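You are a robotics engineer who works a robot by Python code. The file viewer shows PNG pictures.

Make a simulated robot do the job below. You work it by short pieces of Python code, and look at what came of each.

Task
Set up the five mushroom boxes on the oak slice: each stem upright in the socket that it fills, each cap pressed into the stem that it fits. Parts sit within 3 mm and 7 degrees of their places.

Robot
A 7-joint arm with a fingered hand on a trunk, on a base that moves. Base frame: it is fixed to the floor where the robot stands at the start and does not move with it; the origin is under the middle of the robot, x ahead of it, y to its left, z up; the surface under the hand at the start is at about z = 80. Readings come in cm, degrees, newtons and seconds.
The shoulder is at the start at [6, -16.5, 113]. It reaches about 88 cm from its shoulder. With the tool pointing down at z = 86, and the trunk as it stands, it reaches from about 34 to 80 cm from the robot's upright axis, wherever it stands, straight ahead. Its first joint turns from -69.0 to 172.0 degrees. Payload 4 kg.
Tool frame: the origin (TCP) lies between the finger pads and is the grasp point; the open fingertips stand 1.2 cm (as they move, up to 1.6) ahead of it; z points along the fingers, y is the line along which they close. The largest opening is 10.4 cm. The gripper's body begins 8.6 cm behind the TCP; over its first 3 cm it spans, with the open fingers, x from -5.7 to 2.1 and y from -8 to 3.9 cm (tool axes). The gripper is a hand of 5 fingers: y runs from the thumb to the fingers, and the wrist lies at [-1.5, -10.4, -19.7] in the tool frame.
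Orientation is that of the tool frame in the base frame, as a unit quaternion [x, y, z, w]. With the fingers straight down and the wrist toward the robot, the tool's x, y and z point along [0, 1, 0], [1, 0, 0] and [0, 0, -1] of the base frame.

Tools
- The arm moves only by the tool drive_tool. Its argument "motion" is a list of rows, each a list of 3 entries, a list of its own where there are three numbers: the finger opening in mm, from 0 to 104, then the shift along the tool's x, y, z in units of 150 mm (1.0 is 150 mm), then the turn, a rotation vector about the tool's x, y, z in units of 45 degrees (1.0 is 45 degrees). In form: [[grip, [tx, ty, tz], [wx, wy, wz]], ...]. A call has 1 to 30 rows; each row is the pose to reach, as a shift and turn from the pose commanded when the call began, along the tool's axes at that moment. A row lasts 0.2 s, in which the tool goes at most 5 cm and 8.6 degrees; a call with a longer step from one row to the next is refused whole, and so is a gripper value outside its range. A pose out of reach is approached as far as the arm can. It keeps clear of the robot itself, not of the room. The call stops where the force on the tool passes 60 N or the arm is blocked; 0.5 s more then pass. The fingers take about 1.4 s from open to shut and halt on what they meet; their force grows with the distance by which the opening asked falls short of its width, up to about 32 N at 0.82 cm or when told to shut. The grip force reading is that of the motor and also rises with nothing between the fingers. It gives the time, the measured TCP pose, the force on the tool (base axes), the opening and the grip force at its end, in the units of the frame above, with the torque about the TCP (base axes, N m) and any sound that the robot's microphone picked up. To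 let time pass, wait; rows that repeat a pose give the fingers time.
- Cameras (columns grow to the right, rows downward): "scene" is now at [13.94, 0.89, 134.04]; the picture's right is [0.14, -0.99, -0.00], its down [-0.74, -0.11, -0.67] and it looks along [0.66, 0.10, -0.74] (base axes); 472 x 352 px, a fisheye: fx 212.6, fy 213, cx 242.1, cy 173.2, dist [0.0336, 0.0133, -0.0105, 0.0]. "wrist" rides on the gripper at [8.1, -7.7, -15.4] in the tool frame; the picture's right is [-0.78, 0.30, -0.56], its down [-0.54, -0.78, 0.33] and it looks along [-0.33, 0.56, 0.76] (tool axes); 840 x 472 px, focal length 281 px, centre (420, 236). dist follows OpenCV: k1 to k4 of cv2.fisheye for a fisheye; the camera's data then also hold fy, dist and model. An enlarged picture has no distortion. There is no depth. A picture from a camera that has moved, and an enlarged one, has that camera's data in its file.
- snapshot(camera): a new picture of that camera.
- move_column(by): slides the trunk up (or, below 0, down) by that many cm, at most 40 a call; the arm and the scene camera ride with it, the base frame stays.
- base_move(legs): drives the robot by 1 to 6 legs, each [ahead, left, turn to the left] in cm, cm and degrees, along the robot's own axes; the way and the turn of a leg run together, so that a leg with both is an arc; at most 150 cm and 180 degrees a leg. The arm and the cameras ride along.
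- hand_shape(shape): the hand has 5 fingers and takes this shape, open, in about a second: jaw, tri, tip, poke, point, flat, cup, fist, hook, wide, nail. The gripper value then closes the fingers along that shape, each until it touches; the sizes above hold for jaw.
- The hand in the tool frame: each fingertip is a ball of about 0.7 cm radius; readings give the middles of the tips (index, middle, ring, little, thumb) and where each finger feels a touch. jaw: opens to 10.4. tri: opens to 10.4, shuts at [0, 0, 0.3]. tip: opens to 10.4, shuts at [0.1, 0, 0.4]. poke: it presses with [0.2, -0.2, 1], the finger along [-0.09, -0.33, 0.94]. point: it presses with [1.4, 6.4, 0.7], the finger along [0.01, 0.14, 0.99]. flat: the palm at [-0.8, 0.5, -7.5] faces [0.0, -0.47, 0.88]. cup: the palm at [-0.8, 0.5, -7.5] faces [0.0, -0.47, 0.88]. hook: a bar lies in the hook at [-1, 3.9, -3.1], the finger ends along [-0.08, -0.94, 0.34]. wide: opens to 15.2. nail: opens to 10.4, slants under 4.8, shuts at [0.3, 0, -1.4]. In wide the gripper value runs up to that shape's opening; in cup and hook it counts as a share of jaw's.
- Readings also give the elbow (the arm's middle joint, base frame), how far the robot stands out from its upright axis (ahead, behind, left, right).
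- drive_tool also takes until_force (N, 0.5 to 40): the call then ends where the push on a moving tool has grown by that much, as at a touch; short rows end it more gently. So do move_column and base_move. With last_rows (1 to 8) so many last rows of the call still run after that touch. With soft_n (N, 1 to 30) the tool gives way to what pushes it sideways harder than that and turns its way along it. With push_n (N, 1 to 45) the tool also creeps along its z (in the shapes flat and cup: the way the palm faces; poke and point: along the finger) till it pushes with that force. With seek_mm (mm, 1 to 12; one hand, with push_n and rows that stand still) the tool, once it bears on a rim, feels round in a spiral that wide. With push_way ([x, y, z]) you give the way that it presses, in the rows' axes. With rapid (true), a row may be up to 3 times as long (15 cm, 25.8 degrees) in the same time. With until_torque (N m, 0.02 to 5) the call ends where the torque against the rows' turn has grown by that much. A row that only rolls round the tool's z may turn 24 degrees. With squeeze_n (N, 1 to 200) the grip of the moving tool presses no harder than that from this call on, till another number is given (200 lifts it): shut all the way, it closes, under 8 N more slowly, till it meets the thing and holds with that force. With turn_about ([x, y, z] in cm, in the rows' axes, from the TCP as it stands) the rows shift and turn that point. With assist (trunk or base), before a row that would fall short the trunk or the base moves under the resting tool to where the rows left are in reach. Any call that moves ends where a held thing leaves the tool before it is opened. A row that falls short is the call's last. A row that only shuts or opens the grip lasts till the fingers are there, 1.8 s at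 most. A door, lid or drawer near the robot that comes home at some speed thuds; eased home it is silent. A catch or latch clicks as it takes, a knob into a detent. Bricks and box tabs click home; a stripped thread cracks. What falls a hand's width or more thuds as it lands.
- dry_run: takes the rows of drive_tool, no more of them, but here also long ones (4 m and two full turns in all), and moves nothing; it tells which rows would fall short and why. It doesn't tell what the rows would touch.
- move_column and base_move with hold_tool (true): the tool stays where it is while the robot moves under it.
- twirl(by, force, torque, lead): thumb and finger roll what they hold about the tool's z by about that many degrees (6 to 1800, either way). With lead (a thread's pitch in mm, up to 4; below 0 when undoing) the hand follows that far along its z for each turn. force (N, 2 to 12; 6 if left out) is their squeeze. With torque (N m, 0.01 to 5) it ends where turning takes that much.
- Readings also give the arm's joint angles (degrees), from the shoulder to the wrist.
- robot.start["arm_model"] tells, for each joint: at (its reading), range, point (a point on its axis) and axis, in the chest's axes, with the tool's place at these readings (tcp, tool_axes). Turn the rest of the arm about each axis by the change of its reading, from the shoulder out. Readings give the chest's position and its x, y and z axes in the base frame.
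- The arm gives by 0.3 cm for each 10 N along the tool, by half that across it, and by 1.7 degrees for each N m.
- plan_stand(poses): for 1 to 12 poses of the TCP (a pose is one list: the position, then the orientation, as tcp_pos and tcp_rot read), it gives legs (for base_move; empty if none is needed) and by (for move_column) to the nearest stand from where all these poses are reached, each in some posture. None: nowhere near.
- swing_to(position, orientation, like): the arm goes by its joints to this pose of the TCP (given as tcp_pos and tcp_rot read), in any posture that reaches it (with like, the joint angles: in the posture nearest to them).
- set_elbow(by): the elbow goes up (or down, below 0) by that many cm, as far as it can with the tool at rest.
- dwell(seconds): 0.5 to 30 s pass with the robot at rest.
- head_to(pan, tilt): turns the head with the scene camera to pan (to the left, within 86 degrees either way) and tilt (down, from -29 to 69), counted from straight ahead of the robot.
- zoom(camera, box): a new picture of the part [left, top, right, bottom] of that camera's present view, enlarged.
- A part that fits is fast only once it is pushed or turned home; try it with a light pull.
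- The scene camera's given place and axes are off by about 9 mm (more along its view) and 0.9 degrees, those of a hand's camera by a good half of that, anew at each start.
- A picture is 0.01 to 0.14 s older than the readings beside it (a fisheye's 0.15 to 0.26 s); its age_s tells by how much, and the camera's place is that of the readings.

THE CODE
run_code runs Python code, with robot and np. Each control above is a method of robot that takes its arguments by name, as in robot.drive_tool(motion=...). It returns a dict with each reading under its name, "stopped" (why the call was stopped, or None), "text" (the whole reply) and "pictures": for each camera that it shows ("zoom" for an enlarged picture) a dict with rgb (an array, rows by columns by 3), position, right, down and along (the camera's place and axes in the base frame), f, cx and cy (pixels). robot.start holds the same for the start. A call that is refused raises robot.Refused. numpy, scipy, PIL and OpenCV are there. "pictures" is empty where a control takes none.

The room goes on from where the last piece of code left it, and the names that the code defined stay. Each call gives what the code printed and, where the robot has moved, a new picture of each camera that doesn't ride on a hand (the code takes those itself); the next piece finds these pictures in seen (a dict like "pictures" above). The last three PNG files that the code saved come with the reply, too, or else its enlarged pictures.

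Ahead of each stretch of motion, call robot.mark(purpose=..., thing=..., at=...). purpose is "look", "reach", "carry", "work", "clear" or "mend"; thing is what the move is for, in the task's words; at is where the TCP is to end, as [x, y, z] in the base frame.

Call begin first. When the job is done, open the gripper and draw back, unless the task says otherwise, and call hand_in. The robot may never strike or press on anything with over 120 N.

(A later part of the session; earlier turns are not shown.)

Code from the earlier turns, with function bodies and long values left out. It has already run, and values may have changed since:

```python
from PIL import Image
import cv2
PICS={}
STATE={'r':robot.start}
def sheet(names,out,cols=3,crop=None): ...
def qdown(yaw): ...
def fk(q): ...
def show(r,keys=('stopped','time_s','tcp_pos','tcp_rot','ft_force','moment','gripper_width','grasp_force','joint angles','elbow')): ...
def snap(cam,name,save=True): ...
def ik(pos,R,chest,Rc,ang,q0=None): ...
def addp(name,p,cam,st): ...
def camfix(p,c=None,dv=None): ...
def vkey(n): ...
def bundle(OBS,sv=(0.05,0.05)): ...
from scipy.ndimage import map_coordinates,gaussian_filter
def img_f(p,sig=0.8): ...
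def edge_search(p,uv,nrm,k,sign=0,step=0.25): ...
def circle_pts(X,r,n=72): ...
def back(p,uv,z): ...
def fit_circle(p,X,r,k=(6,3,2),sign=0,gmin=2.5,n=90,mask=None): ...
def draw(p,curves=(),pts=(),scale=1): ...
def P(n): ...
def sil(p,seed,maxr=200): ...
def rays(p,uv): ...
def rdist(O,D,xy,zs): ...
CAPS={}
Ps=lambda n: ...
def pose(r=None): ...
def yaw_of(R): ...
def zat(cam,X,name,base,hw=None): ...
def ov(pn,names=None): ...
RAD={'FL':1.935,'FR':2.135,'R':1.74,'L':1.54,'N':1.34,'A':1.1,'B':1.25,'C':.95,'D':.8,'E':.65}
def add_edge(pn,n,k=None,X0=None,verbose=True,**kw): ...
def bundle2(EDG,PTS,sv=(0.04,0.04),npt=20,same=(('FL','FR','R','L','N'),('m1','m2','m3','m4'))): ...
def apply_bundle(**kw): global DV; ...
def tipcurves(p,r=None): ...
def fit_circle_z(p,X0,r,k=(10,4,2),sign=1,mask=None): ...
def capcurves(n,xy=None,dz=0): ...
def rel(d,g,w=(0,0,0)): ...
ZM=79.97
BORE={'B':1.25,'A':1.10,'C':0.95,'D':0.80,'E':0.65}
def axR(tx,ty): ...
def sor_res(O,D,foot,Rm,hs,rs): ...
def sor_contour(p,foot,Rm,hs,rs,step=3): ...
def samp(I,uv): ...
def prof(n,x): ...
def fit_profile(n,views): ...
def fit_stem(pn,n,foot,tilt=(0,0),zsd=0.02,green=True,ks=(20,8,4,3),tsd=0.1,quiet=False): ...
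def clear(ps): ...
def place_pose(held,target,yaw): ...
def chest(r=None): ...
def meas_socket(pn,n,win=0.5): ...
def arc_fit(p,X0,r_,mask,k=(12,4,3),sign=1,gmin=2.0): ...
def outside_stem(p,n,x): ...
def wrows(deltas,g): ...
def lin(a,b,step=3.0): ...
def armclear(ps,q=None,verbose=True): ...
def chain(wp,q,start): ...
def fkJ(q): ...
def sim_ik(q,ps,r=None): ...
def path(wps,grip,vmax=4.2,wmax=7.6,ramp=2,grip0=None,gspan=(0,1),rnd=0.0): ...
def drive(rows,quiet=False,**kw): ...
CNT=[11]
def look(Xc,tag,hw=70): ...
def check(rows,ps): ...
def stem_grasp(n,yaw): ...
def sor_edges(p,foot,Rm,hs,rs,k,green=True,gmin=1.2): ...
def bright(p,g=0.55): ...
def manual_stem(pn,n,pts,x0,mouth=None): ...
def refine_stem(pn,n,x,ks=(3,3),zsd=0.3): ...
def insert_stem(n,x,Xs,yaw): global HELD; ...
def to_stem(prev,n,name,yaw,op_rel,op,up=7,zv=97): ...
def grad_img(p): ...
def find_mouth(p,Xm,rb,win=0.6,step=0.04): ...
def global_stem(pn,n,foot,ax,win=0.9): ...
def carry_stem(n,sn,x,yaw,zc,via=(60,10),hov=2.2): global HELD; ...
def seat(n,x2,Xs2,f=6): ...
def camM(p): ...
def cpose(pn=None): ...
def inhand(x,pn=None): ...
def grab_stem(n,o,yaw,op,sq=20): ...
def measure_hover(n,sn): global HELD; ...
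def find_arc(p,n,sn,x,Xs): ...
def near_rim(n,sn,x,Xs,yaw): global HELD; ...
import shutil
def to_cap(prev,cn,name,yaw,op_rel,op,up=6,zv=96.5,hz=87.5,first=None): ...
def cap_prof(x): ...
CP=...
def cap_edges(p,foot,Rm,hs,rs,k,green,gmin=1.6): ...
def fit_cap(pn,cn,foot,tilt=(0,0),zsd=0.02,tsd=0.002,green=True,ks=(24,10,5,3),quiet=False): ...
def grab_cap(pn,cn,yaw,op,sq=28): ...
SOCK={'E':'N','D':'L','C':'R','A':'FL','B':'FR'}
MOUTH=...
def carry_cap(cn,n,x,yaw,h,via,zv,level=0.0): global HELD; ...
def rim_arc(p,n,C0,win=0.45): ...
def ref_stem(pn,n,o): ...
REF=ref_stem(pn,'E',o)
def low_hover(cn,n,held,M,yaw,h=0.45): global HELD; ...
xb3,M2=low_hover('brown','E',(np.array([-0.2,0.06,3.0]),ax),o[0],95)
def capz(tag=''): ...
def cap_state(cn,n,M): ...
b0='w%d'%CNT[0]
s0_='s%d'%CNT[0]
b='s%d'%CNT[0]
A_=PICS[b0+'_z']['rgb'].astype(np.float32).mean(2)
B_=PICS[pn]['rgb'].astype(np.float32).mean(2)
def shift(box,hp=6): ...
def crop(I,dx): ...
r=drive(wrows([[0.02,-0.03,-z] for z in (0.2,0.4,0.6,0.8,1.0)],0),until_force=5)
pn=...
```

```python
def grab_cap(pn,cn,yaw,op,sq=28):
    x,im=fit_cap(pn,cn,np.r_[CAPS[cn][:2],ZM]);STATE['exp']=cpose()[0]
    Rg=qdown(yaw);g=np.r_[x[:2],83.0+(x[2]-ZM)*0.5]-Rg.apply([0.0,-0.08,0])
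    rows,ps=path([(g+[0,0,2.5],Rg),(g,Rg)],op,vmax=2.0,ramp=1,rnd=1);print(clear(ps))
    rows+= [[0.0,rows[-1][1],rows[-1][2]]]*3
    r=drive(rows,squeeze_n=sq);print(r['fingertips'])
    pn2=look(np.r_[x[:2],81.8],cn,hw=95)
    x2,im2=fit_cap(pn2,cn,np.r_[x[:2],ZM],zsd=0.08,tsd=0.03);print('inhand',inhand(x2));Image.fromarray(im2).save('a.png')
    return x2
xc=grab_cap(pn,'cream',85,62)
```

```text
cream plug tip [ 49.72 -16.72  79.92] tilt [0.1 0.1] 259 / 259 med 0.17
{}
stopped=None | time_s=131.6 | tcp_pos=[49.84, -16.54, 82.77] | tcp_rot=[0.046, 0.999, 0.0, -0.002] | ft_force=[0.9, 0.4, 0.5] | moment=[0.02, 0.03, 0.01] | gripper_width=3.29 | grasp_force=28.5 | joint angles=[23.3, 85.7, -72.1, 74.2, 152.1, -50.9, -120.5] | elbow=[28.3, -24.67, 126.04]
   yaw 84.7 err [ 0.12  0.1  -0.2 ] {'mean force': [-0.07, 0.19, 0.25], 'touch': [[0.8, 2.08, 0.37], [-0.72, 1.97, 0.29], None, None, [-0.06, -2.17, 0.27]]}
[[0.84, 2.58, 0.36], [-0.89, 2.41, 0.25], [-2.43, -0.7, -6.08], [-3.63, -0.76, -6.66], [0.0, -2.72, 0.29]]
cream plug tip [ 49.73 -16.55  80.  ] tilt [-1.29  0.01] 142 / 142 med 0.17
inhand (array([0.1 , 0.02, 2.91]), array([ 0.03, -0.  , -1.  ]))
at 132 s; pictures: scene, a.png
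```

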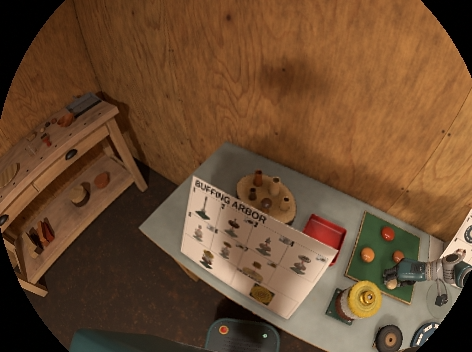

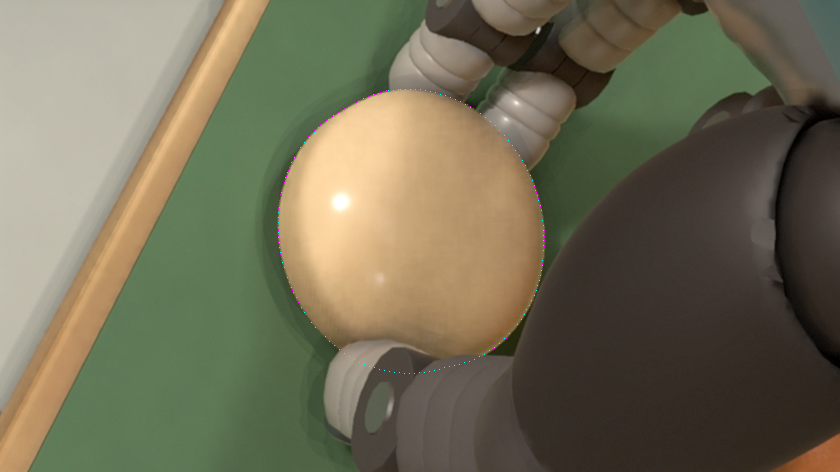

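```python
def cap_hover(cn,n,held0):
    global REF
    pn=look(MOUTH[n]+[0,0,2.2],'cap',hw=100);t,R=cpose();ft=t+R.apply(held0[0]);print('rigid',ft)
    x,im=fit_cap(pn,cn,ft,R.apply(held0[1])[:2],zsd=0.05,tsd=0.03,green=False,ks=(8,4,3));print('inhand',inhand(x),'was',held0)
    p=P(pn);o=find_mouth(p,MOUTH[n],BORE[n]);print('mouth',o[0],2*o[1],len(o[2]))
    REF=ref_stem(pn,n,o);q=dict(p);q['rgb']=im
    b='s%d'%CNT[0];snap('scene',b,False);zat('scene',ft,b+'_c',b,hw=25)
    sheet([draw(q,[circle_pts(o[0],o[1]),circle_pts(o[0]-REF,RAD[SOCK[n]]+0.13)]),bright(PICS[b+'_c'],0.7)['rgb']],'a.png',1)
    return x,o
H0=inhand(xc)
rows,ps,tp=carry_cap('cream','D',xc,97,5.0,(59.5,10),97.5,level=0.5)
if check(rows,ps):
    robot.mark(purpose='carry',thing='cream cap',at=[float(v) for v in tp-[0,0,6.1]])
    r=drive(rows);print(r['fingertips']);xc2,o=cap_hover('cream','D',H0)
    t,R=pose();armclear(lin((t,R),(t-[0,0,6.2],R)))
```

```text
axis-sign 11.8 axis-arb 18.9 elbow [ 47.   6. 116.] q [ 63.  20. -67.  68.  87. -63. -43.] margin 12.0 {'cam-sign': 8.0}
   19 rows; every row is in reach
stopped=None | time_s=135.8 | tcp_pos=[61.2, 42.94, 95.79] | tcp_rot=[-0.064, 0.998, 0.0, -0.005] | ft_force=[-0.1, 0.1, 0.1] | moment=[-0.02, 0.01, 0.01] | gripper_width=3.26 | grasp_force=27.6 | joint angles=[63.8, 21.6, -70.4, 70.0, 87.9, -60.6, -41.6] | elbow=[47.18, 5.48, 116.74]
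   yaw 97.3 err [-0.37  0.25 -0.23] {'touch': [[0.83, 2.07, 0.35], [-0.68, 2.0, 0.26], None, None, [0.0, -2.24, 0.37]]}
[[0.84, 2.58, 0.36], [-0.89, 2.41, 0.25], [-2.46, -0.38, -6.55], [-3.62, -0.44, -7.11], [0.0, -2.72, 0.29]]
rigid [61.12 42.92 92.84]
cream plug tip [61.14 42.91 92.82] tilt [-1.18 -0.26] 185 / 197 med 0.30
inhand (array([0.08, 0.01, 2.94]), array([ 0.03, -0.  , -1.  ])) was (array([0.1 , 0.02, 2.91]), array([ 0.03, -0.  , -1.  ]))
mouth [61.5  42.63 88.12] 1.6095834827337099 73
rim [61.54 42.74 83.39] 59 mouth-rim [-0.05 -0.11]
  axis-sign 9.3 axis-arb 18.3 elbow [ 46.   7. 114.] q [ 59.  19. -71.  63.  88. -56. -49.] margin 42.0 {'cam-sign': 6.5}
at 136 s; pictures: scene, a.png
```

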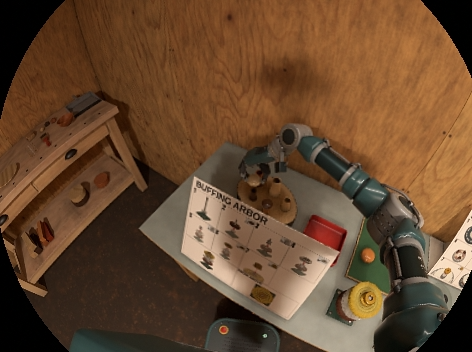

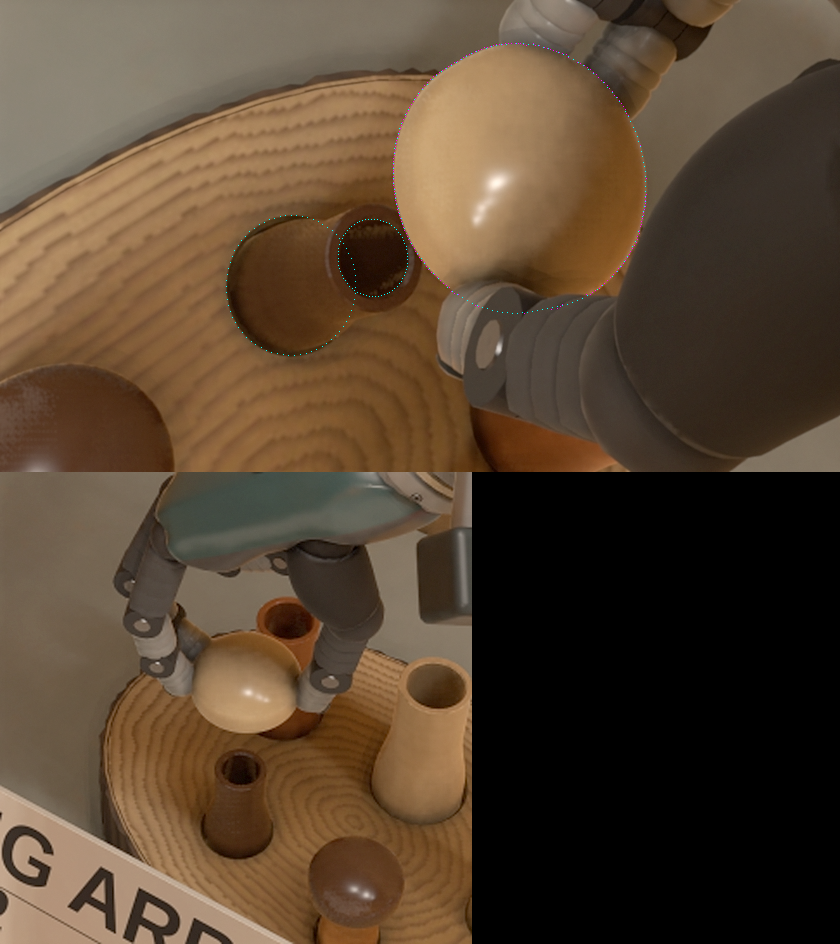

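```python
def avg_held(a,b,level=0.7):
    ft=(a[0]+b[0])/2;ax=(a[1]+b[1])/2;c_=ft+ax*1.55;ax=np.array([ax[0]*level,ax[1]*level,-1]);ax/=np.linalg.norm(ax);return c_-ax*1.55,ax
xc3,M2=low_hover('cream','D',avg_held(H0,inhand(xc2)),o[0],97,h=0.5)
```

```text
axis-sign 10.4 axis-arb 19.1 elbow [ 47.   6. 115.] q [ 61.  20. -71.  64.  89. -58. -47.] margin 43.0 {'cam-sign': 7.1}
stopped=None | time_s=136.9 | tcp_pos=[61.57, 42.4, 91.76] | tcp_rot=[-0.059, 0.998, -0.001, -0.01] | ft_force=[0.5, -0.6, -0.2] | moment=[0.0, 0.0, -0.01] | gripper_width=3.24 | grasp_force=27.5 | joint angles=[60.4, 20.0, -70.1, 65.0, 87.9, -58.5, -46.2] | elbow=[46.26, 5.88, 114.66]
   yaw 96.8 err [-0.08 -0.24  0.22] {'touch': [[0.63, 2.05, 0.38], [-0.8, 1.98, 0.44], None, None, [-0.09, -2.11, 0.33]]}
cream plug tip [61.44 42.41 88.68] tilt [0.07 0.08] 213 / 216 med 0.32
rigid [61.43 42.38 88.69]
mouth [61.44 42.58 88.12] 57 offset [-0.    0.17 -0.57]
at 137 s; pictures: scene, a.png
```

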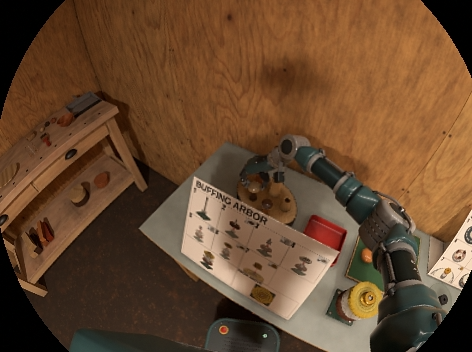

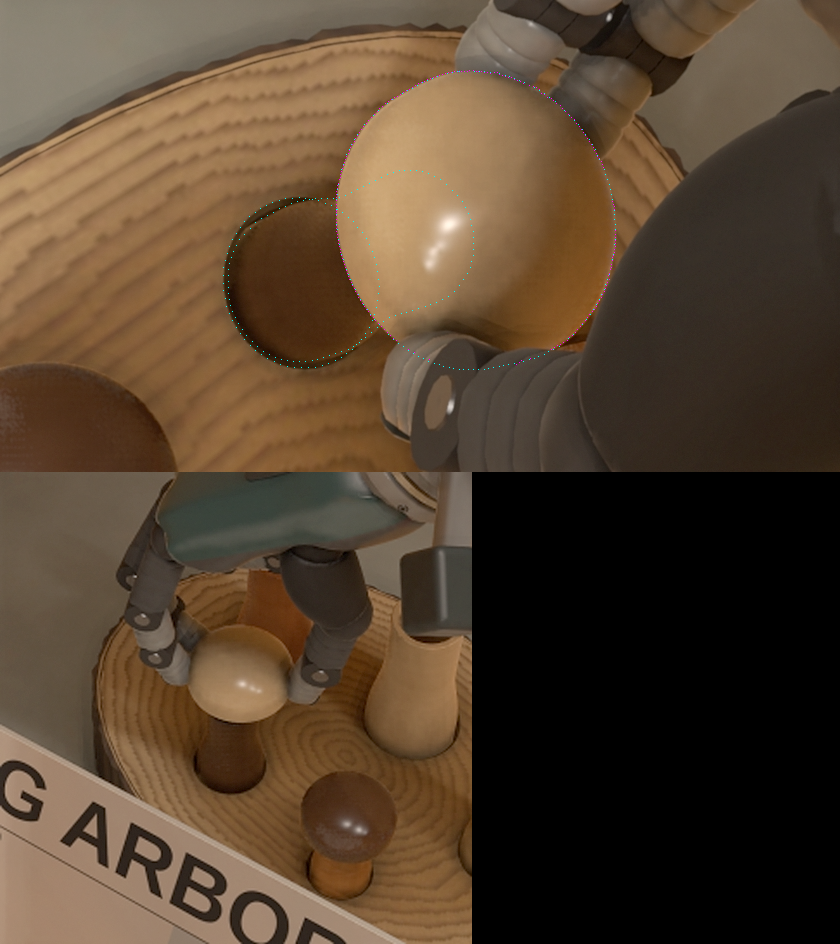

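```python
def press_cap(cn,n,name,x,M):
    dxy=(M-x[:3])[:2];gap=x[2]-M[2];t0=pose()[0];tc=cpose()[0];STATE['exp']=t0.copy();z0=(t0[2]+tc[2])/2
    robot.mark(purpose='work',thing=name,at=[float(v) for v in t0+[*dxy,-gap-1.15]])
    zs_=[0.05]+list(np.arange(0.3,gap+1.9,0.25))
    r=drive(wrows([[*dxy,-z] for z in zs_],0),until_force=6)
    dep=z0-pose()[0][2]-gap;print('depth by reading %.2f'%dep)
    if dep>0.8:
        r=drive(wrows([[0,0,-z] for z in np.arange(0.2,1.7,0.2)],0),until_force=18)
        print('depth by reading %.2f'%(z0-pose()[0][2]-gap),'HEARD',r.get('heard'))
    cap_state(cn,n,M);return r
r=press_cap('cream','D','cream cap',xc3,M2)
```

```text
stopped=stopped in row 10: the force on the tool changed by as much as was asked; the commanded pose now lies on the row's line, as far along as the tool got | time_s=139.7 | tcp_pos=[61.72, 42.75, 90.0] | tcp_rot=[-0.059, 0.998, 0.0, -0.01] | ft_force=[-0.2, -1.2, 2.3] | moment=[-0.01, 0.08, 0.04] | gripper_width=3.18 | grasp_force=28.0 | joint angles=[59.3, 18.3, -69.8, 61.5, 87.8, -57.6, -48.7] | elbow=[45.92, 6.88, 114.05]
   yaw 96.8 err [0.15 0.18 0.  ] {'touch': [[0.7, 2.13, 0.32], [-0.81, 2.02, 0.3], None, None, [-0.04, -2.17, 0.28]]}
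depth by reading 1.12
stopped=stopped in row 8: the force on the tool changed by as much as was asked; the commanded pose now lies on the row's line, as far along as the tool got | time_s=141.7 | tcp_pos=[61.86, 42.82, 89.96] | tcp_rot=[-0.06, 0.998, -0.001, -0.01] | ft_force=[-1.3, -0.9, 3.9] | moment=[-0.07, 0.04, -0.01] | gripper_width=3.26 | grasp_force=27.7 | joint angles=[59.3, 17.8, -69.3, 60.6, 87.7, -58.1, -49.3] | elbow=[45.85, 6.97, 113.96]
   yaw 96.9 err [0.24 0.19 0.  ] {'touch': [[0.86, 2.09, 0.41], [-0.83, 1.9, 0.27], None, None, [-0.02, -2.25, 0.33]], 'heard': 'snap'}
depth by reading 1.16 HEARD snap
rigid [61.8  42.72 87.07]
cream plug tip [61.75 42.72 87.07] tilt [1.24 0.12] 231 / 233 med 0.26
mouth [61.52 42.58 88.12] 45 offset [-0.23 -0.13  1.05] on-axis depth 0.68 across [-0.08  0.06]
at 142 s; pictures: scene, a.png
```

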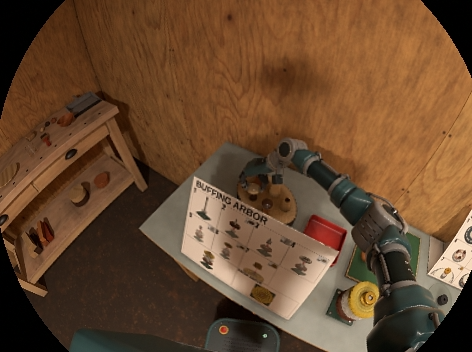

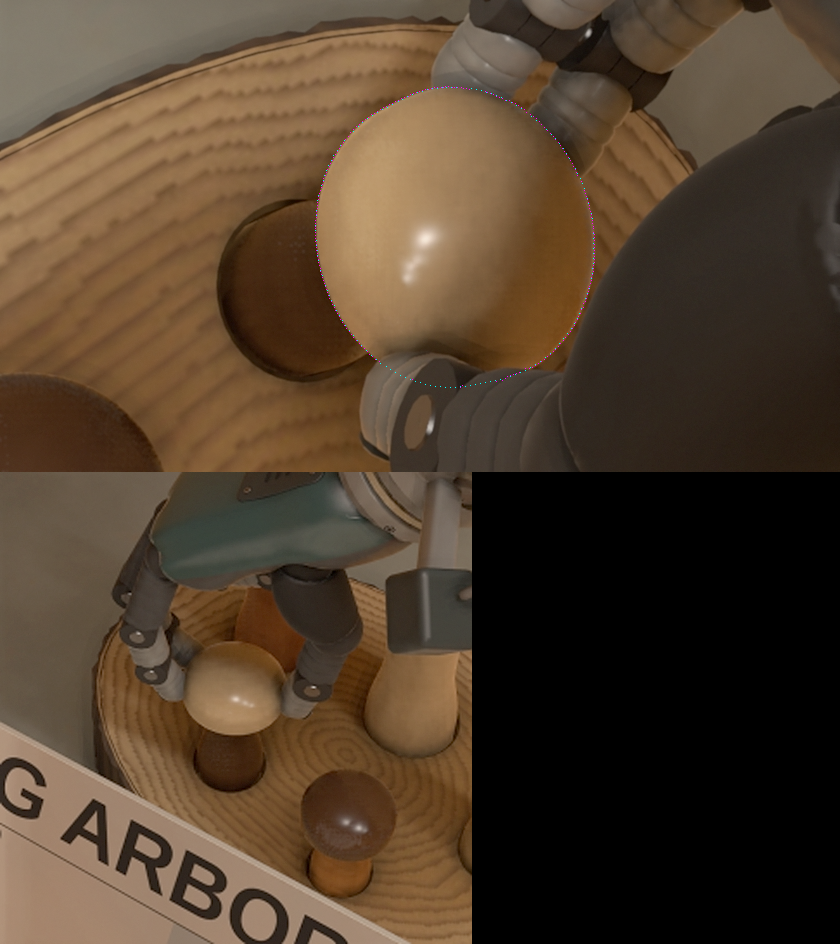

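```python
pn=to_cap('cream cap','orS','small orange cap',65,57,67,up=7,zv=97.5,hz=88)
x,im=fit_cap(pn,'orS',np.r_[CAPS['orS'][:2],ZM])
sheet([im,PICS[vkey(pn)]['rgb'],'s%d_sl'%CNT[0]],'a.png',2)
```

```text
axis-sign 9.8 axis-arb 18.8 elbow [ 30. -23. 124.] q [ 26.  80. -57.  61. 141. -55. -96.] margin 23.0 {'cam-sign': 7.2}
   19 rows; every row is in reach
stopped=None | time_s=148.7 | tcp_pos=[60.91, -18.06, 88.14] | tcp_rot=[0.218, 0.976, -0.003, -0.001] | ft_force=[0.1, 0.5, -0.1] | moment=[-0.03, 0.0, 0.01] | gripper_width=6.59 | grasp_force=0.1 | joint angles=[25.2, 80.1, -55.0, 63.0, 138.9, -53.7, -93.8] | elbow=[30.12, -23.48, 124.26]
   yaw 64.8 err [0.24 0.2  0.15] {}
orS plug tip [ 60.62 -18.39  79.84] tilt [0.19 0.06] 295 / 295 med 0.19
at 149 s; pictures: scene, a.png
```

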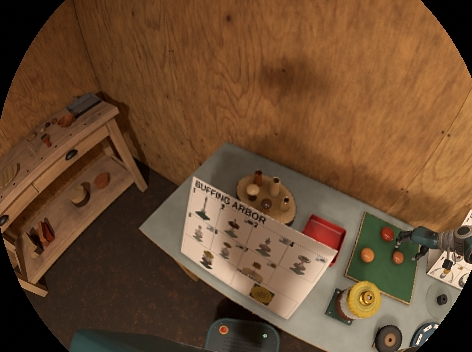

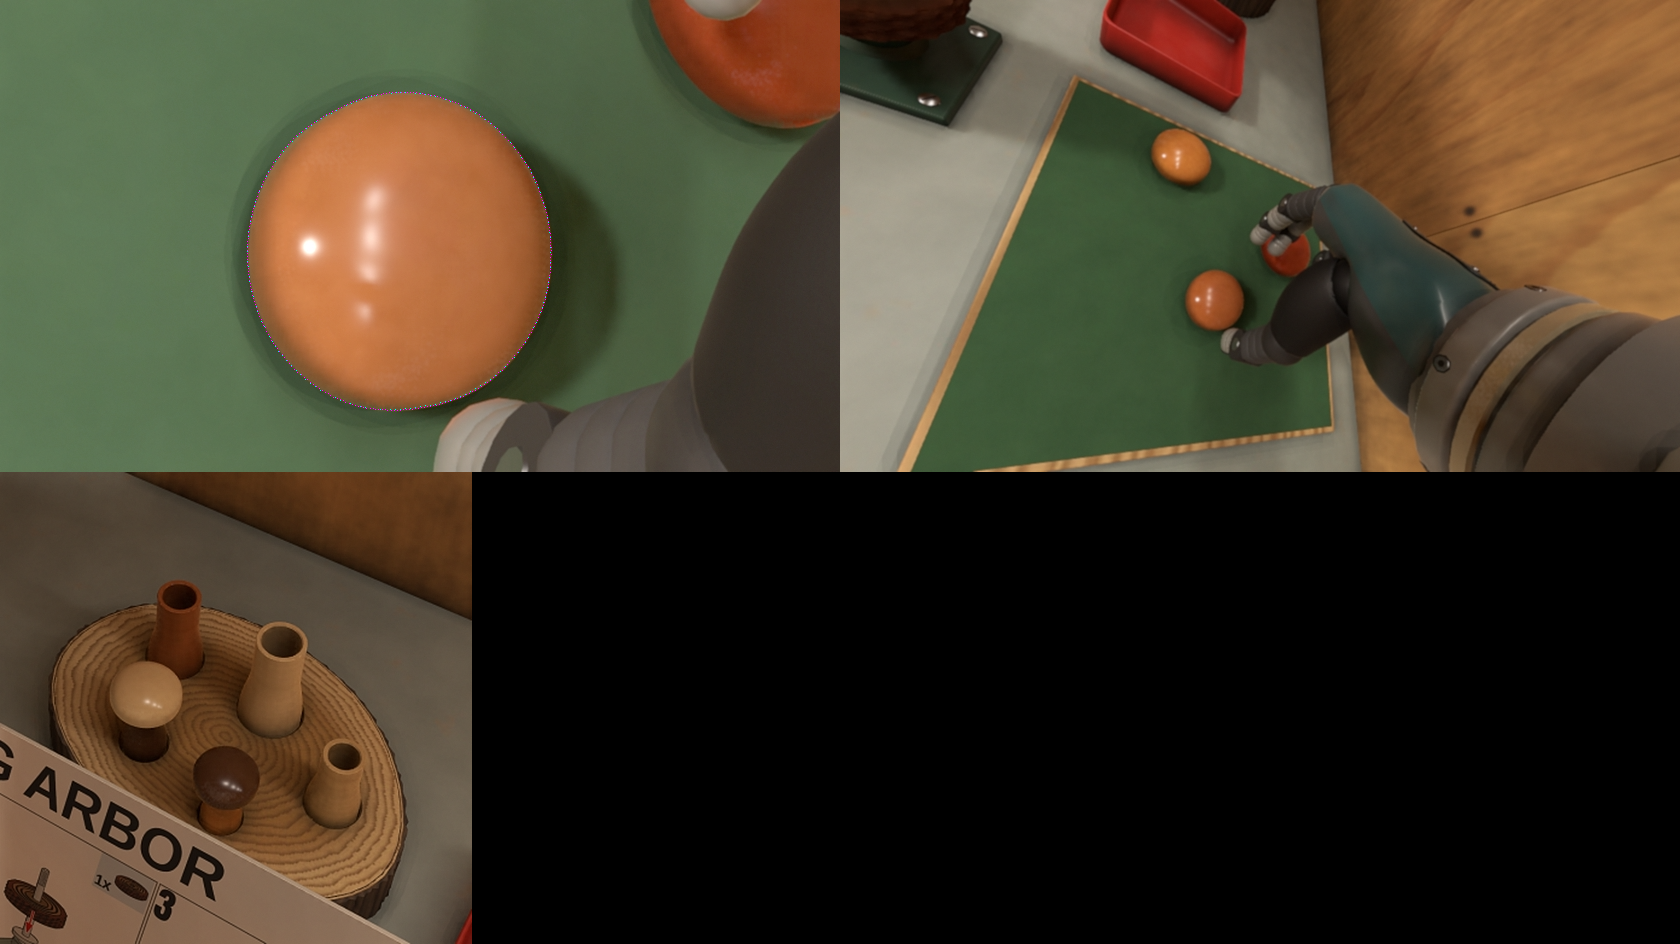

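```python
CP['orS'][0]=2.472
xo=grab_cap(pn,'orS',65,67)
H0=inhand(xo);shutil.copy('a.png','b.png')
def grip_ok(H):
    tch=STATE['r'].get('touch');return tch and all(tch[i] is not None for i in (0,1,4)) and abs(H[0][0])<0.45 and STATE['r']['grasp_force']>20 and np.abs(H[1][:2]).max()<0.08
if grip_ok(H0):
    rows,ps,tp=carry_cap('orS','C',xo,86,5.6,(61,8),97.5,level=0.5)
    if check(rows,ps):
        robot.mark(purpose='carry',thing='small orange cap',at=[float(v) for v in tp-[0,0,6.7]])
        r=drive(rows);print(r['fingertips']);xo2,o=cap_hover('orS','C',H0)
```

```text
orS plug tip [ 60.58 -18.4   79.91] tilt [0.24 0.06] 295 / 295 med 0.20
{}
stopped=None | time_s=152.0 | tcp_pos=[60.65, -18.4, 83.11] | tcp_rot=[0.213, 0.977, 0.0, 0.003] | ft_force=[-0.6, 0.9, 1.9] | moment=[-0.02, 0.0, -0.05] | gripper_width=3.64 | grasp_force=28.1 | joint angles=[22.9, 73.5, -54.0, 54.7, 139.8, -54.2, -100.4] | elbow=[30.85, -22.39, 120.4]
   yaw 65.4 err [ 0.03 -0.07  0.14] {'mean force': [0.1, -0.12, 0.74], 'touch': [[0.77, 2.27, 0.43], [-0.82, 2.28, 0.48], None, None, [-0.03, -2.46, 0.49]]}
[[0.87, 2.76, 0.31], [-0.91, 2.71, 0.38], [-2.47, -0.69, -6.3], [-3.57, -0.6, -6.84], [0.04, -3.04, 0.3]]
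orS plug tip [ 60.7  -18.42  80.01] tilt [-1.01 -2.53] 119 / 119 med 0.16
inhand (array([-0.01,  0.03,  3.13]), array([-0.01, -0.05, -1.  ]))
  axis-sign 16.0 axis-arb 18.8 elbow [ 45.  -6. 116.] q [ 57.  40. -62.  87.  83. -63. -32.] margin 25.0 {}
   16 rows; every row is in reach
stopped=None | time_s=155.7 | tcp_pos=[62.43, 30.09, 97.67] | tcp_rot=[0.039, 0.999, -0.007, -0.001] | ft_force=[0.4, -0.3, 0.4] | moment=[0.0, -0.03, -0.03] | gripper_width=3.59 | grasp_force=27.7 | joint angles=[57.5, 40.9, -62.6, 88.2, 83.4, -61.8, -31.1] | elbow=[44.27, -6.17, 116.25]
   yaw 85.5 err [-0.03 -0.24  0.07] {'touch': [[0.76, 2.25, 0.45], [-0.78, 2.32, 0.42], None, None, [0.11, -2.51, 0.52]]}
[[0.85, 2.59, 0.39], [-0.93, 2.59, 0.37], [-2.55, -0.55, -6.54], [-3.66, -0.57, -7.02], [0.03, -2.86, 0.31]]
rigid [62.55 30.17 94.53]
orS plug tip [62.59 30.29 94.33] tilt [ 0.99 -3.67] 190 / 197 med 0.44
inhand (array([-0.04,  0.16,  3.33]), array([-0.02, -0.08, -1.  ])) was (array([-0.01,  0.03,  3.13]), array([-0.01, -0.05, -1.  ]))
mouth [62.53 30.27 88.87] 1.9007439918853917 87
rim [62.67 30.31 83.39] 59 mouth-rim [-0.14 -0.05]
at 156 s; pictures: scene, b.png, a.png
```

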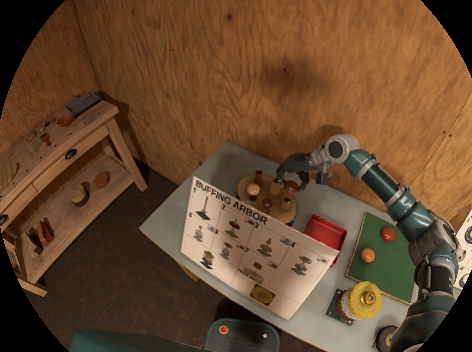

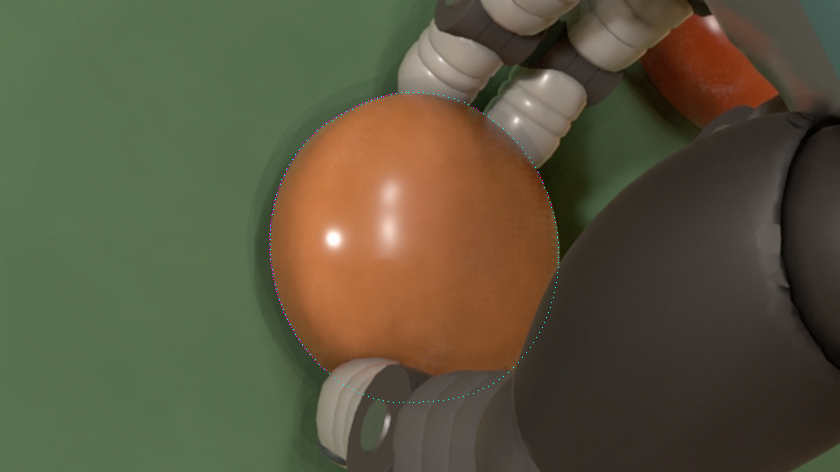

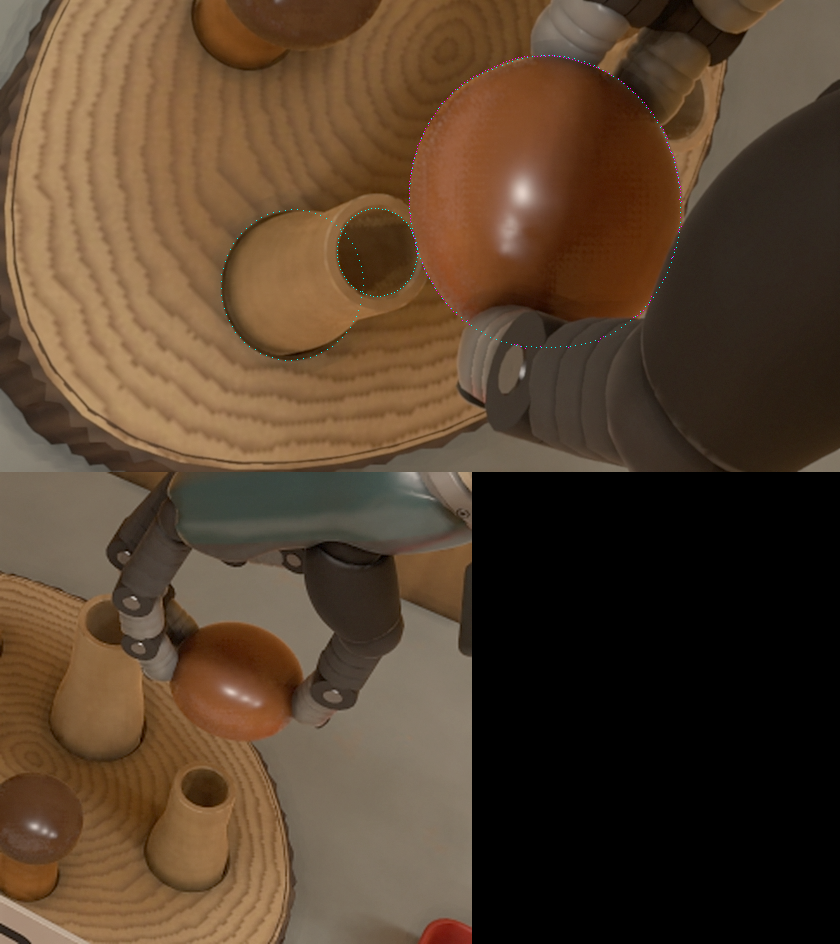

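```python
def scene_cap(cn,x,k=None):
    pn='s%d_c'%(k or CNT[0])
    xs,im=fit_cap(pn,cn,x[:3],x[3:],zsd=0.3,tsd=0.5,green=False,ks=(10,5,3,2));return xs,im
xs,im=scene_cap('orS',xo2)
xw,im2=fit_cap('w%d_cap'%CNT[0],'orS',xo2[:3],xo2[3:],zsd=0.3,tsd=0.5,green=False,ks=(4,3));print(inhand(xw))
Image.fromarray(im[130:330,140:340]).resize((800,800),Image.BICUBIC).save('a.png')
```

```text
orS plug tip [62.85 30.15 94.01] tilt [-0.01 -1.23] 97 / 97 med 0.19
orS plug tip [62.63 30.34 94.26] tilt [ 0.52 -4.31] 197 / 201 med 0.42
(array([-0.08,  0.21,  3.39]), array([-0.01, -0.09, -1.  ]))
at 156 s; pictures: a.png
```

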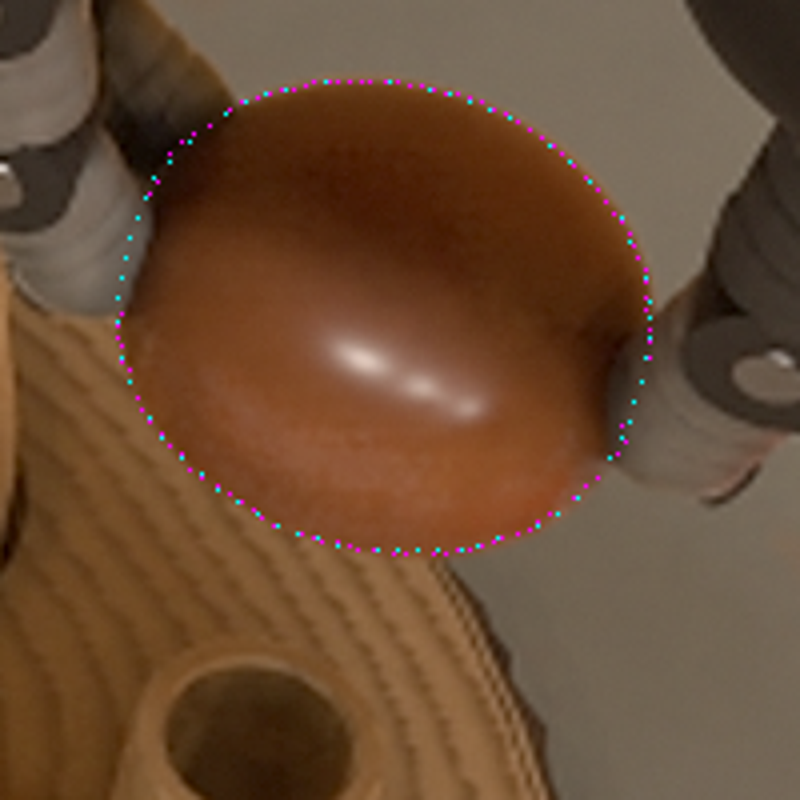

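```python
xw,im2=fit_cap('w%d_cap'%CNT[0],'orS',xo2[:3]+[0,0,0.03],np.radians([0.3,-2.0]),zsd=0.05,tsd=0.002,green=False,ks=(5,3));Hn=inhand(xw);print(Hn)
xo3,M2=low_hover('orS','C',Hn,o[0],86,h=0.5);print(STATE['r']['fingertips']);_=scene_cap('orS',xo3)
```

```text
orS plug tip [62.61 30.24 94.34] tilt [ 0.31 -2.09] 189 / 199 med 0.55
(array([-0.06,  0.11,  3.32]), array([-0.01, -0.05, -1.  ]))
  axis-sign 14.0 axis-arb 17.1 elbow [ 44.  -5. 115.] q [ 55.  38. -65.  83.  81. -59. -35.] margin 54.0 {'cam-sign': 7.3}
stopped=None | time_s=157.1 | tcp_pos=[62.52, 30.29, 92.56] | tcp_rot=[0.035, 0.999, -0.028, 0.007] | ft_force=[-0.1, -0.4, 0.0] | moment=[0.0, 0.01, -0.01] | gripper_width=3.58 | grasp_force=27.6 | joint angles=[55.4, 38.5, -65.9, 83.9, 80.8, -58.3, -33.7] | elbow=[44.28, -5.21, 115.17]
   yaw 86.0 err [ 0.06 -0.05 -0.13] {'touch': [[0.77, 2.33, 0.44], [-0.83, 2.24, 0.41], None, None, [0.01, -2.56, 0.54]]}
orS plug tip [62.6  30.21 89.45] tilt [-0.27  0.2 ] 207 / 220 med 0.65
rigid [62.59 30.2  89.46]
mouth [62.36 30.1  88.87] 59 offset [-0.24 -0.11 -0.58]
[[0.85, 2.59, 0.39], [-0.93, 2.59, 0.37], [-2.55, -0.55, -6.54], [-3.66, -0.57, -7.02], [0.03, -2.86, 0.31]]
orS plug tip [63.28 30.33 88.97] tilt [-1.76  0.9 ] 92 / 92 med 0.23
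at 157 s; pictures: scene, a.png
```

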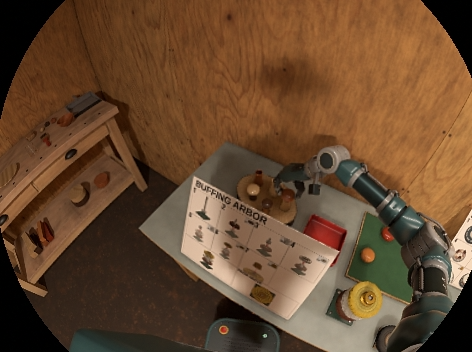

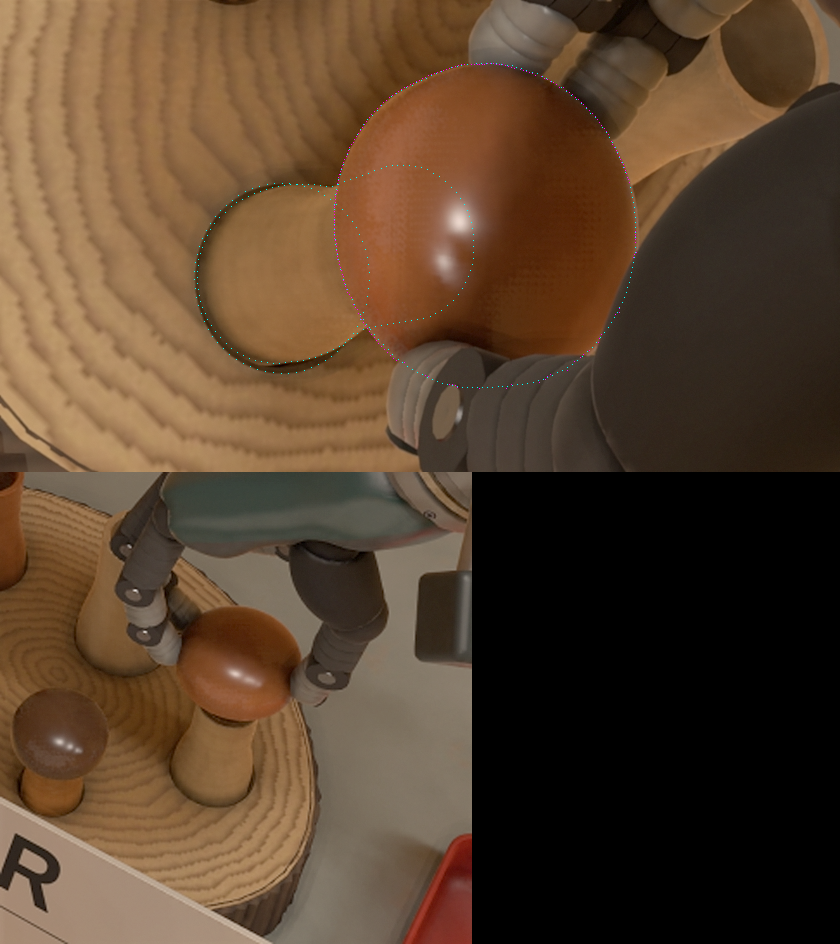

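```python
r=press_cap('orS','C','small orange cap',xo3,M2)
```

```text
stopped=stopped in row 10: the force on the tool changed by as much as was asked; the commanded pose now lies on the row's line, as far along as the tool got | time_s=159.8 | tcp_pos=[62.27, 30.19, 90.92] | tcp_rot=[0.032, 0.999, -0.028, 0.003] | ft_force=[0.1, -0.9, 1.5] | moment=[-0.03, 0.0, 0.01] | gripper_width=3.59 | grasp_force=28.2 | joint angles=[53.9, 37.9, -65.9, 82.5, 80.7, -57.3, -35.3] | elbow=[43.91, -4.74, 114.52]
   yaw 86.3 err [-0.01  0.01  0.  ] {'touch': [[0.78, 2.23, 0.32], [-0.8, 2.22, 0.28], None, None, [0.01, -2.52, 0.48]]}
depth by reading 1.16
stopped=stopped in row 7: the force on the tool changed by as much as was asked; the commanded pose now lies on the row's line, as far along as the tool got | time_s=161.8 | tcp_pos=[62.25, 30.38, 91.07] | tcp_rot=[0.033, 0.999, -0.028, 0.004] | ft_force=[0.8, -1.1, 3.3] | moment=[-0.07, 0.0, -0.02] | gripper_width=3.67 | grasp_force=27.6 | joint angles=[53.8, 37.6, -65.7, 82.3, 80.3, -57.4, -35.1] | elbow=[43.9, -4.53, 114.38]
   yaw 86.2 err [-0.02  0.2   0.  ] {'touch': [[0.76, 2.22, 0.24], [-0.78, 2.18, 0.34], None, None, [0.02, -2.63, 0.36]], 'heard': 'snap'}
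depth by reading 1.01 HEARD snap
rigid [62.4  30.27 87.61]
orS plug tip [62.44 30.21 87.61] tilt [-0.23  0.17] 202 / 210 med 0.67
mouth [62.39 30.14 88.87] 56 offset [-0.05 -0.07  1.26] on-axis depth 1.13 across [ 0.02 -0.03]
at 162 s; pictures: scene, a.png
```

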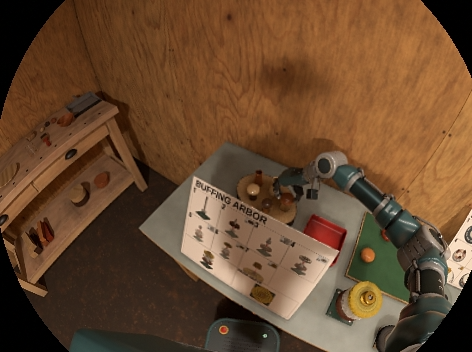

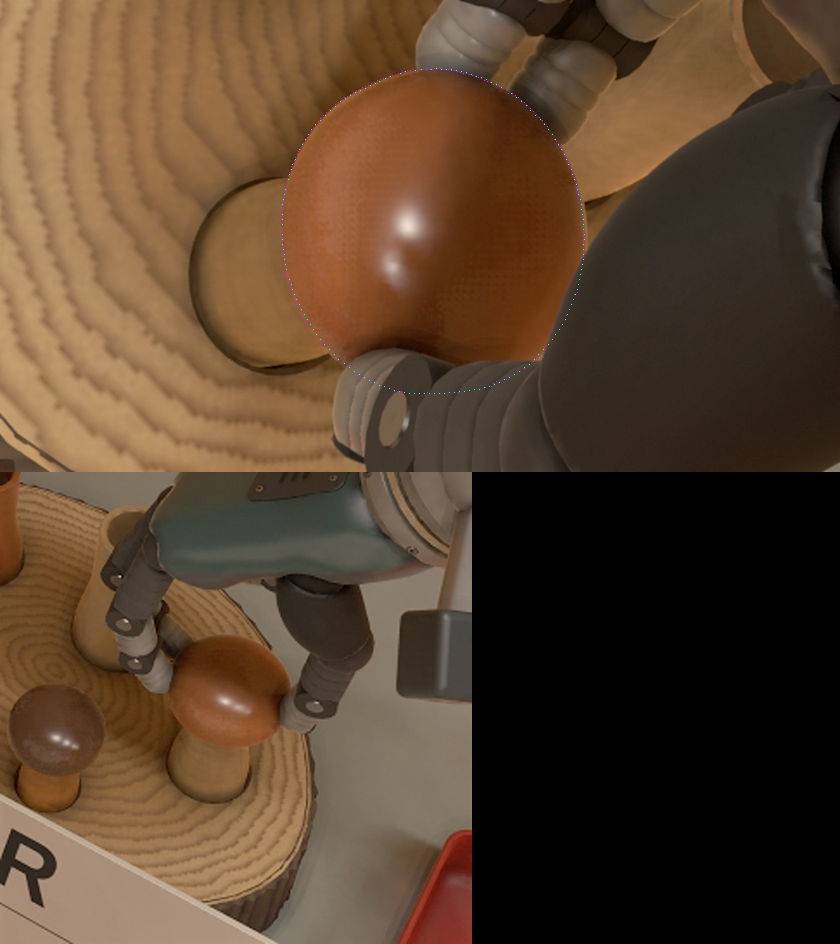

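```python
pn=to_cap('small orange cap','orL','large orange cap',72,62,72,up=6,zv=97,hz=88)
x,im=fit_cap(pn,'orL',np.r_[CAPS['orL'][:2],ZM])
sheet([im,PICS[vkey(pn)]['rgb'],'s%d_sl'%CNT[0]],'a.png',2)
```

```text
axis-sign 13.8 axis-arb 17.0 elbow [ 30. -24. 125.] q [ 25.  82. -57.  87. 127. -41. -79.] margin 37.0 {'cam-sign': 7.1}
   13 rows; every row is in reach
stopped=None | time_s=167.4 | tcp_pos=[57.16, -5.15, 87.92] | tcp_rot=[0.155, 0.988, 0.002, -0.001] | ft_force=[0.2, 0.6, 0.3] | moment=[0.01, 0.0, -0.01] | gripper_width=6.97 | grasp_force=0.1 | joint angles=[22.1, 81.9, -53.8, 88.3, 126.0, -40.8, -78.3] | elbow=[29.69, -24.13, 124.77]
   yaw 72.2 err [-0.12 -0.22  0.  ] {}
orL plug tip [57.3  -4.99 79.84] tilt [0.22 0.11] 321 / 321 med 0.19
at 167 s; pictures: scene, a.png
```

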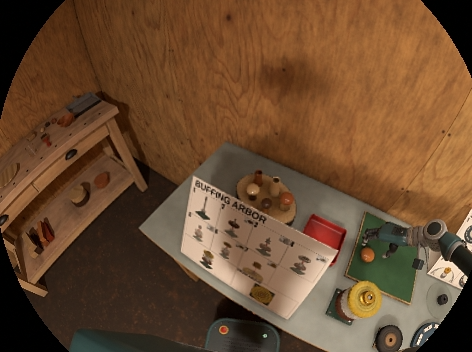

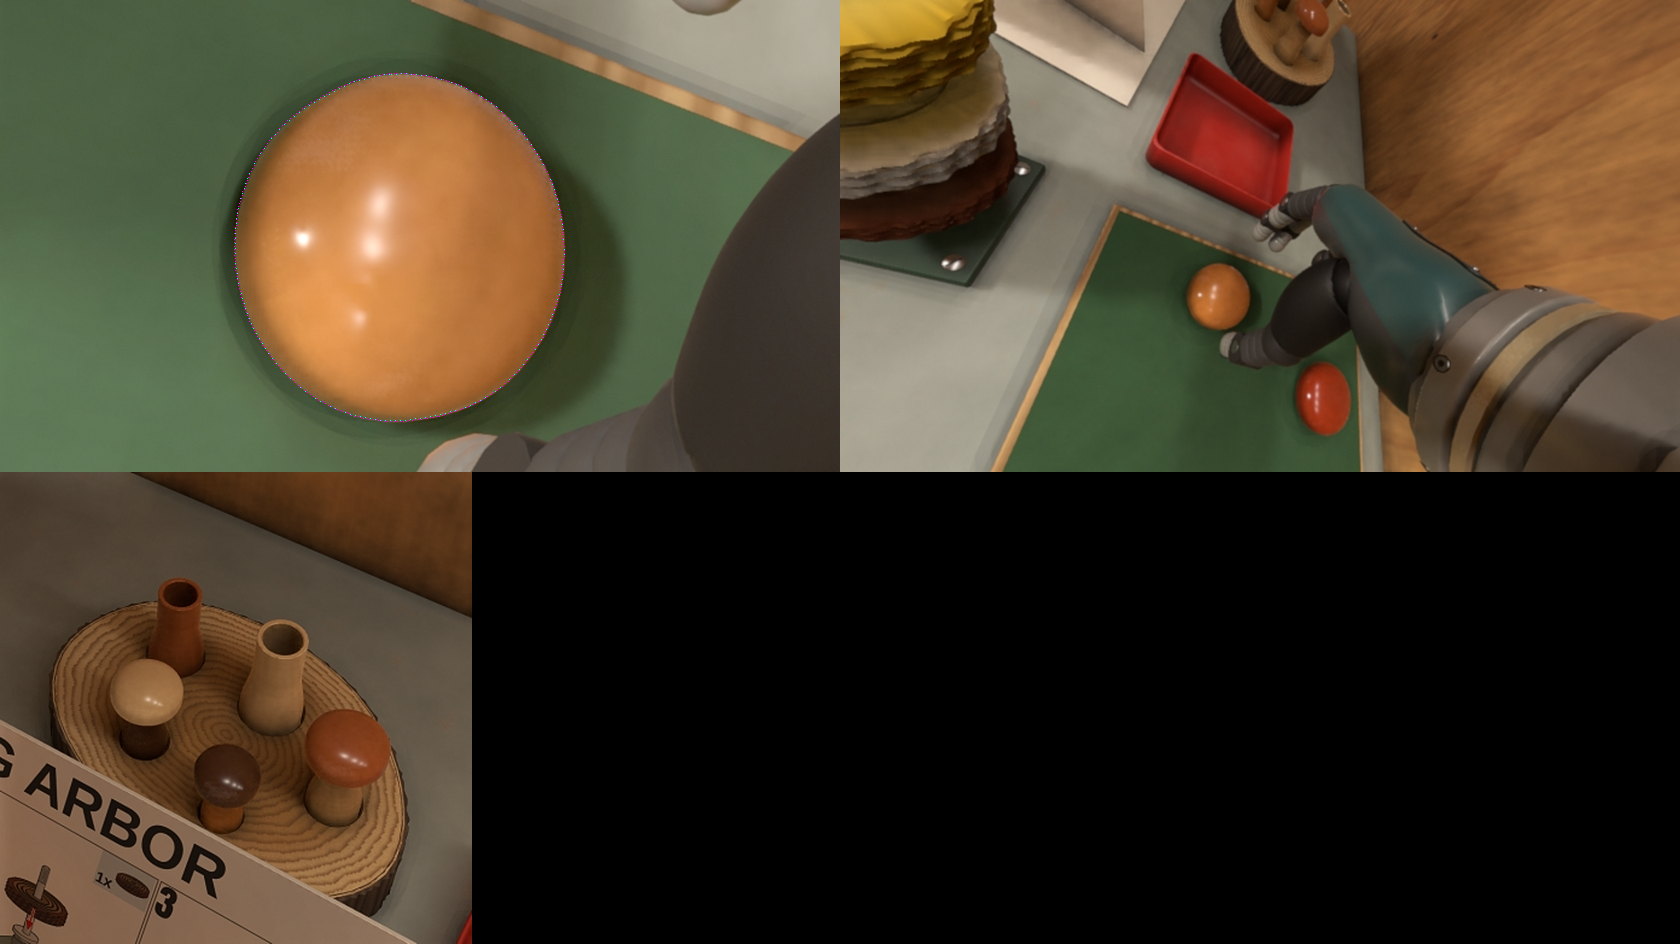

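```python
CP['orL'][0]=2.73
def grab_cap(pn,cn,yaw,op,sq=28,gz=82.85):
    x,im=fit_cap(pn,cn,np.r_[CAPS[cn][:2],ZM]);STATE['exp']=cpose()[0]
    Rg=qdown(yaw);g=np.r_[x[:2],gz+(x[2]-ZM)*0.5]-Rg.apply([0.0,-0.03,0])
    rows,ps=path([(g+[0,0,2.5],Rg),(g,Rg)],op,vmax=2.0,ramp=1,rnd=1);print(clear(ps))
    rows+= [[0.0,rows[-1][1],rows[-1][2]]]*3
    r=drive(rows,squeeze_n=sq);print(r['fingertips'])
    pn2=look(np.r_[x[:2],81.8],cn,hw=100)
    x2,im2=fit_cap(pn2,cn,np.r_[x[:2],ZM],zsd=0.05,tsd=0.015);print('inhand',inhand(x2));Image.fromarray(im2).save('a.png')
    return x2
xl=grab_cap(pn,'orL',72,72)
H0=inhand(xl);shutil.copy('a.png','b.png')
if grip_ok(H0):
    rows,ps,tp=carry_cap('orL','A',xl,52,6.2,(64,15),99,level=0.3)
    if check(rows,ps):
        robot.mark(purpose='carry',thing='large orange cap',at=[float(v) for v in tp-[0,0,7.3]])
        r=drive(rows);print(r['fingertips']);xl2,o=cap_hover('orL','A',H0);_=scene_cap('orL',xl2)
        t,R=pose();armclear(lin((t,R),(t-[0,0,7.4],R)))
```

```text
orL plug tip [57.26 -5.01 79.92] tilt [0.28 0.12] 321 / 321 med 0.20
{'cam-arb': 5.3}
stopped=None | time_s=170.3 | tcp_pos=[57.18, -4.96, 82.94] | tcp_rot=[0.154, 0.988, -0.003, 0.002] | ft_force=[0.2, -1.1, -0.7] | moment=[0.01, 0.02, 0.03] | gripper_width=4.26 | grasp_force=28.0 | joint angles=[23.1, 76.5, -58.4, 82.4, 126.8, -38.3, -83.2] | elbow=[30.63, -23.06, 121.85]
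   yaw 72.3 err [-0.09  0.02  0.12] {'mean force': [0.2, 0.27, 0.2], 'touch': [[0.84, 2.56, 0.42], [-0.65, 2.59, 0.33], None, None, [-0.08, -2.77, 0.33]]}
[[0.9, 2.9, 0.39], [-0.86, 2.93, 0.43], [-2.49, -0.67, -6.03], [-3.57, -0.84, -6.62], [-0.08, -3.15, 0.3]]
orL plug tip [57.23 -5.03 79.94] tilt [ 0.5  -0.32] 126 / 126 med 0.17
inhand (array([-0.06,  0.03,  3.  ]), array([-0.02, -0.01, -1.  ]))
  axis-sign 12.2 axis-arb 19.2 elbow [ 47.   7. 117.] q [ 65.  18. -66.  69.  54. -59.  12.] margin 38.0 {'cam-arb': 5.8}
   17 rows; every row is in reach
stopped=None | time_s=174.2 | tcp_pos=[68.94, 43.69, 98.91] | tcp_rot=[0.327, 0.945, 0.0, 0.002] | ft_force=[0.2, 0.3, -0.4] | moment=[-0.03, -0.02, 0.03] | gripper_width=4.08 | grasp_force=27.8 | joint angles=[63.6, 18.6, -64.3, 71.1, 53.0, -59.9, 12.6] | elbow=[46.93, 6.88, 116.55]
   yaw 51.8 err [ 0.04 -0.2  -0.12] {'touch': [[0.79, 2.5, 0.43], [-0.79, 2.58, 0.39], None, None, [-0.05, -2.71, 0.26]]}
[[0.9, 2.9, 0.39], [-0.86, 2.93, 0.43], [-2.46, -0.35, -6.6], [-3.75, -0.6, -6.98], [-0.08, -3.15, 0.3]]
rigid [69.2  43.65 95.94]
orL plug tip [69.38 43.67 95.73] tilt [-0.83 -0.92] 192 / 197 med 0.41
inhand (array([-0.19,  0.15,  3.21]), array([-0.  , -0.02, -1.  ])) was (array([-0.06,  0.03,  3.  ]), array([-0.02, -0.01, -1.  ]))
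mouth [69.02 43.66 89.83] 2.2057912799323396 72
rim [69.11 43.67 83.39] 57 mouth-rim [-0.1 -0. ]
orL plug tip [69.5  43.82 95.5 ] tilt [ 1.48 -1.11] 73 / 75 med 0.27
  axis-sign 8.4 axis-arb 18.2 elbow [ 46.   8. 113.] q [ 58.  17. -66.  64.  51. -51.  10.] margin 40.0 {}
at 174 s; pictures: scene, b.png, a.png
```

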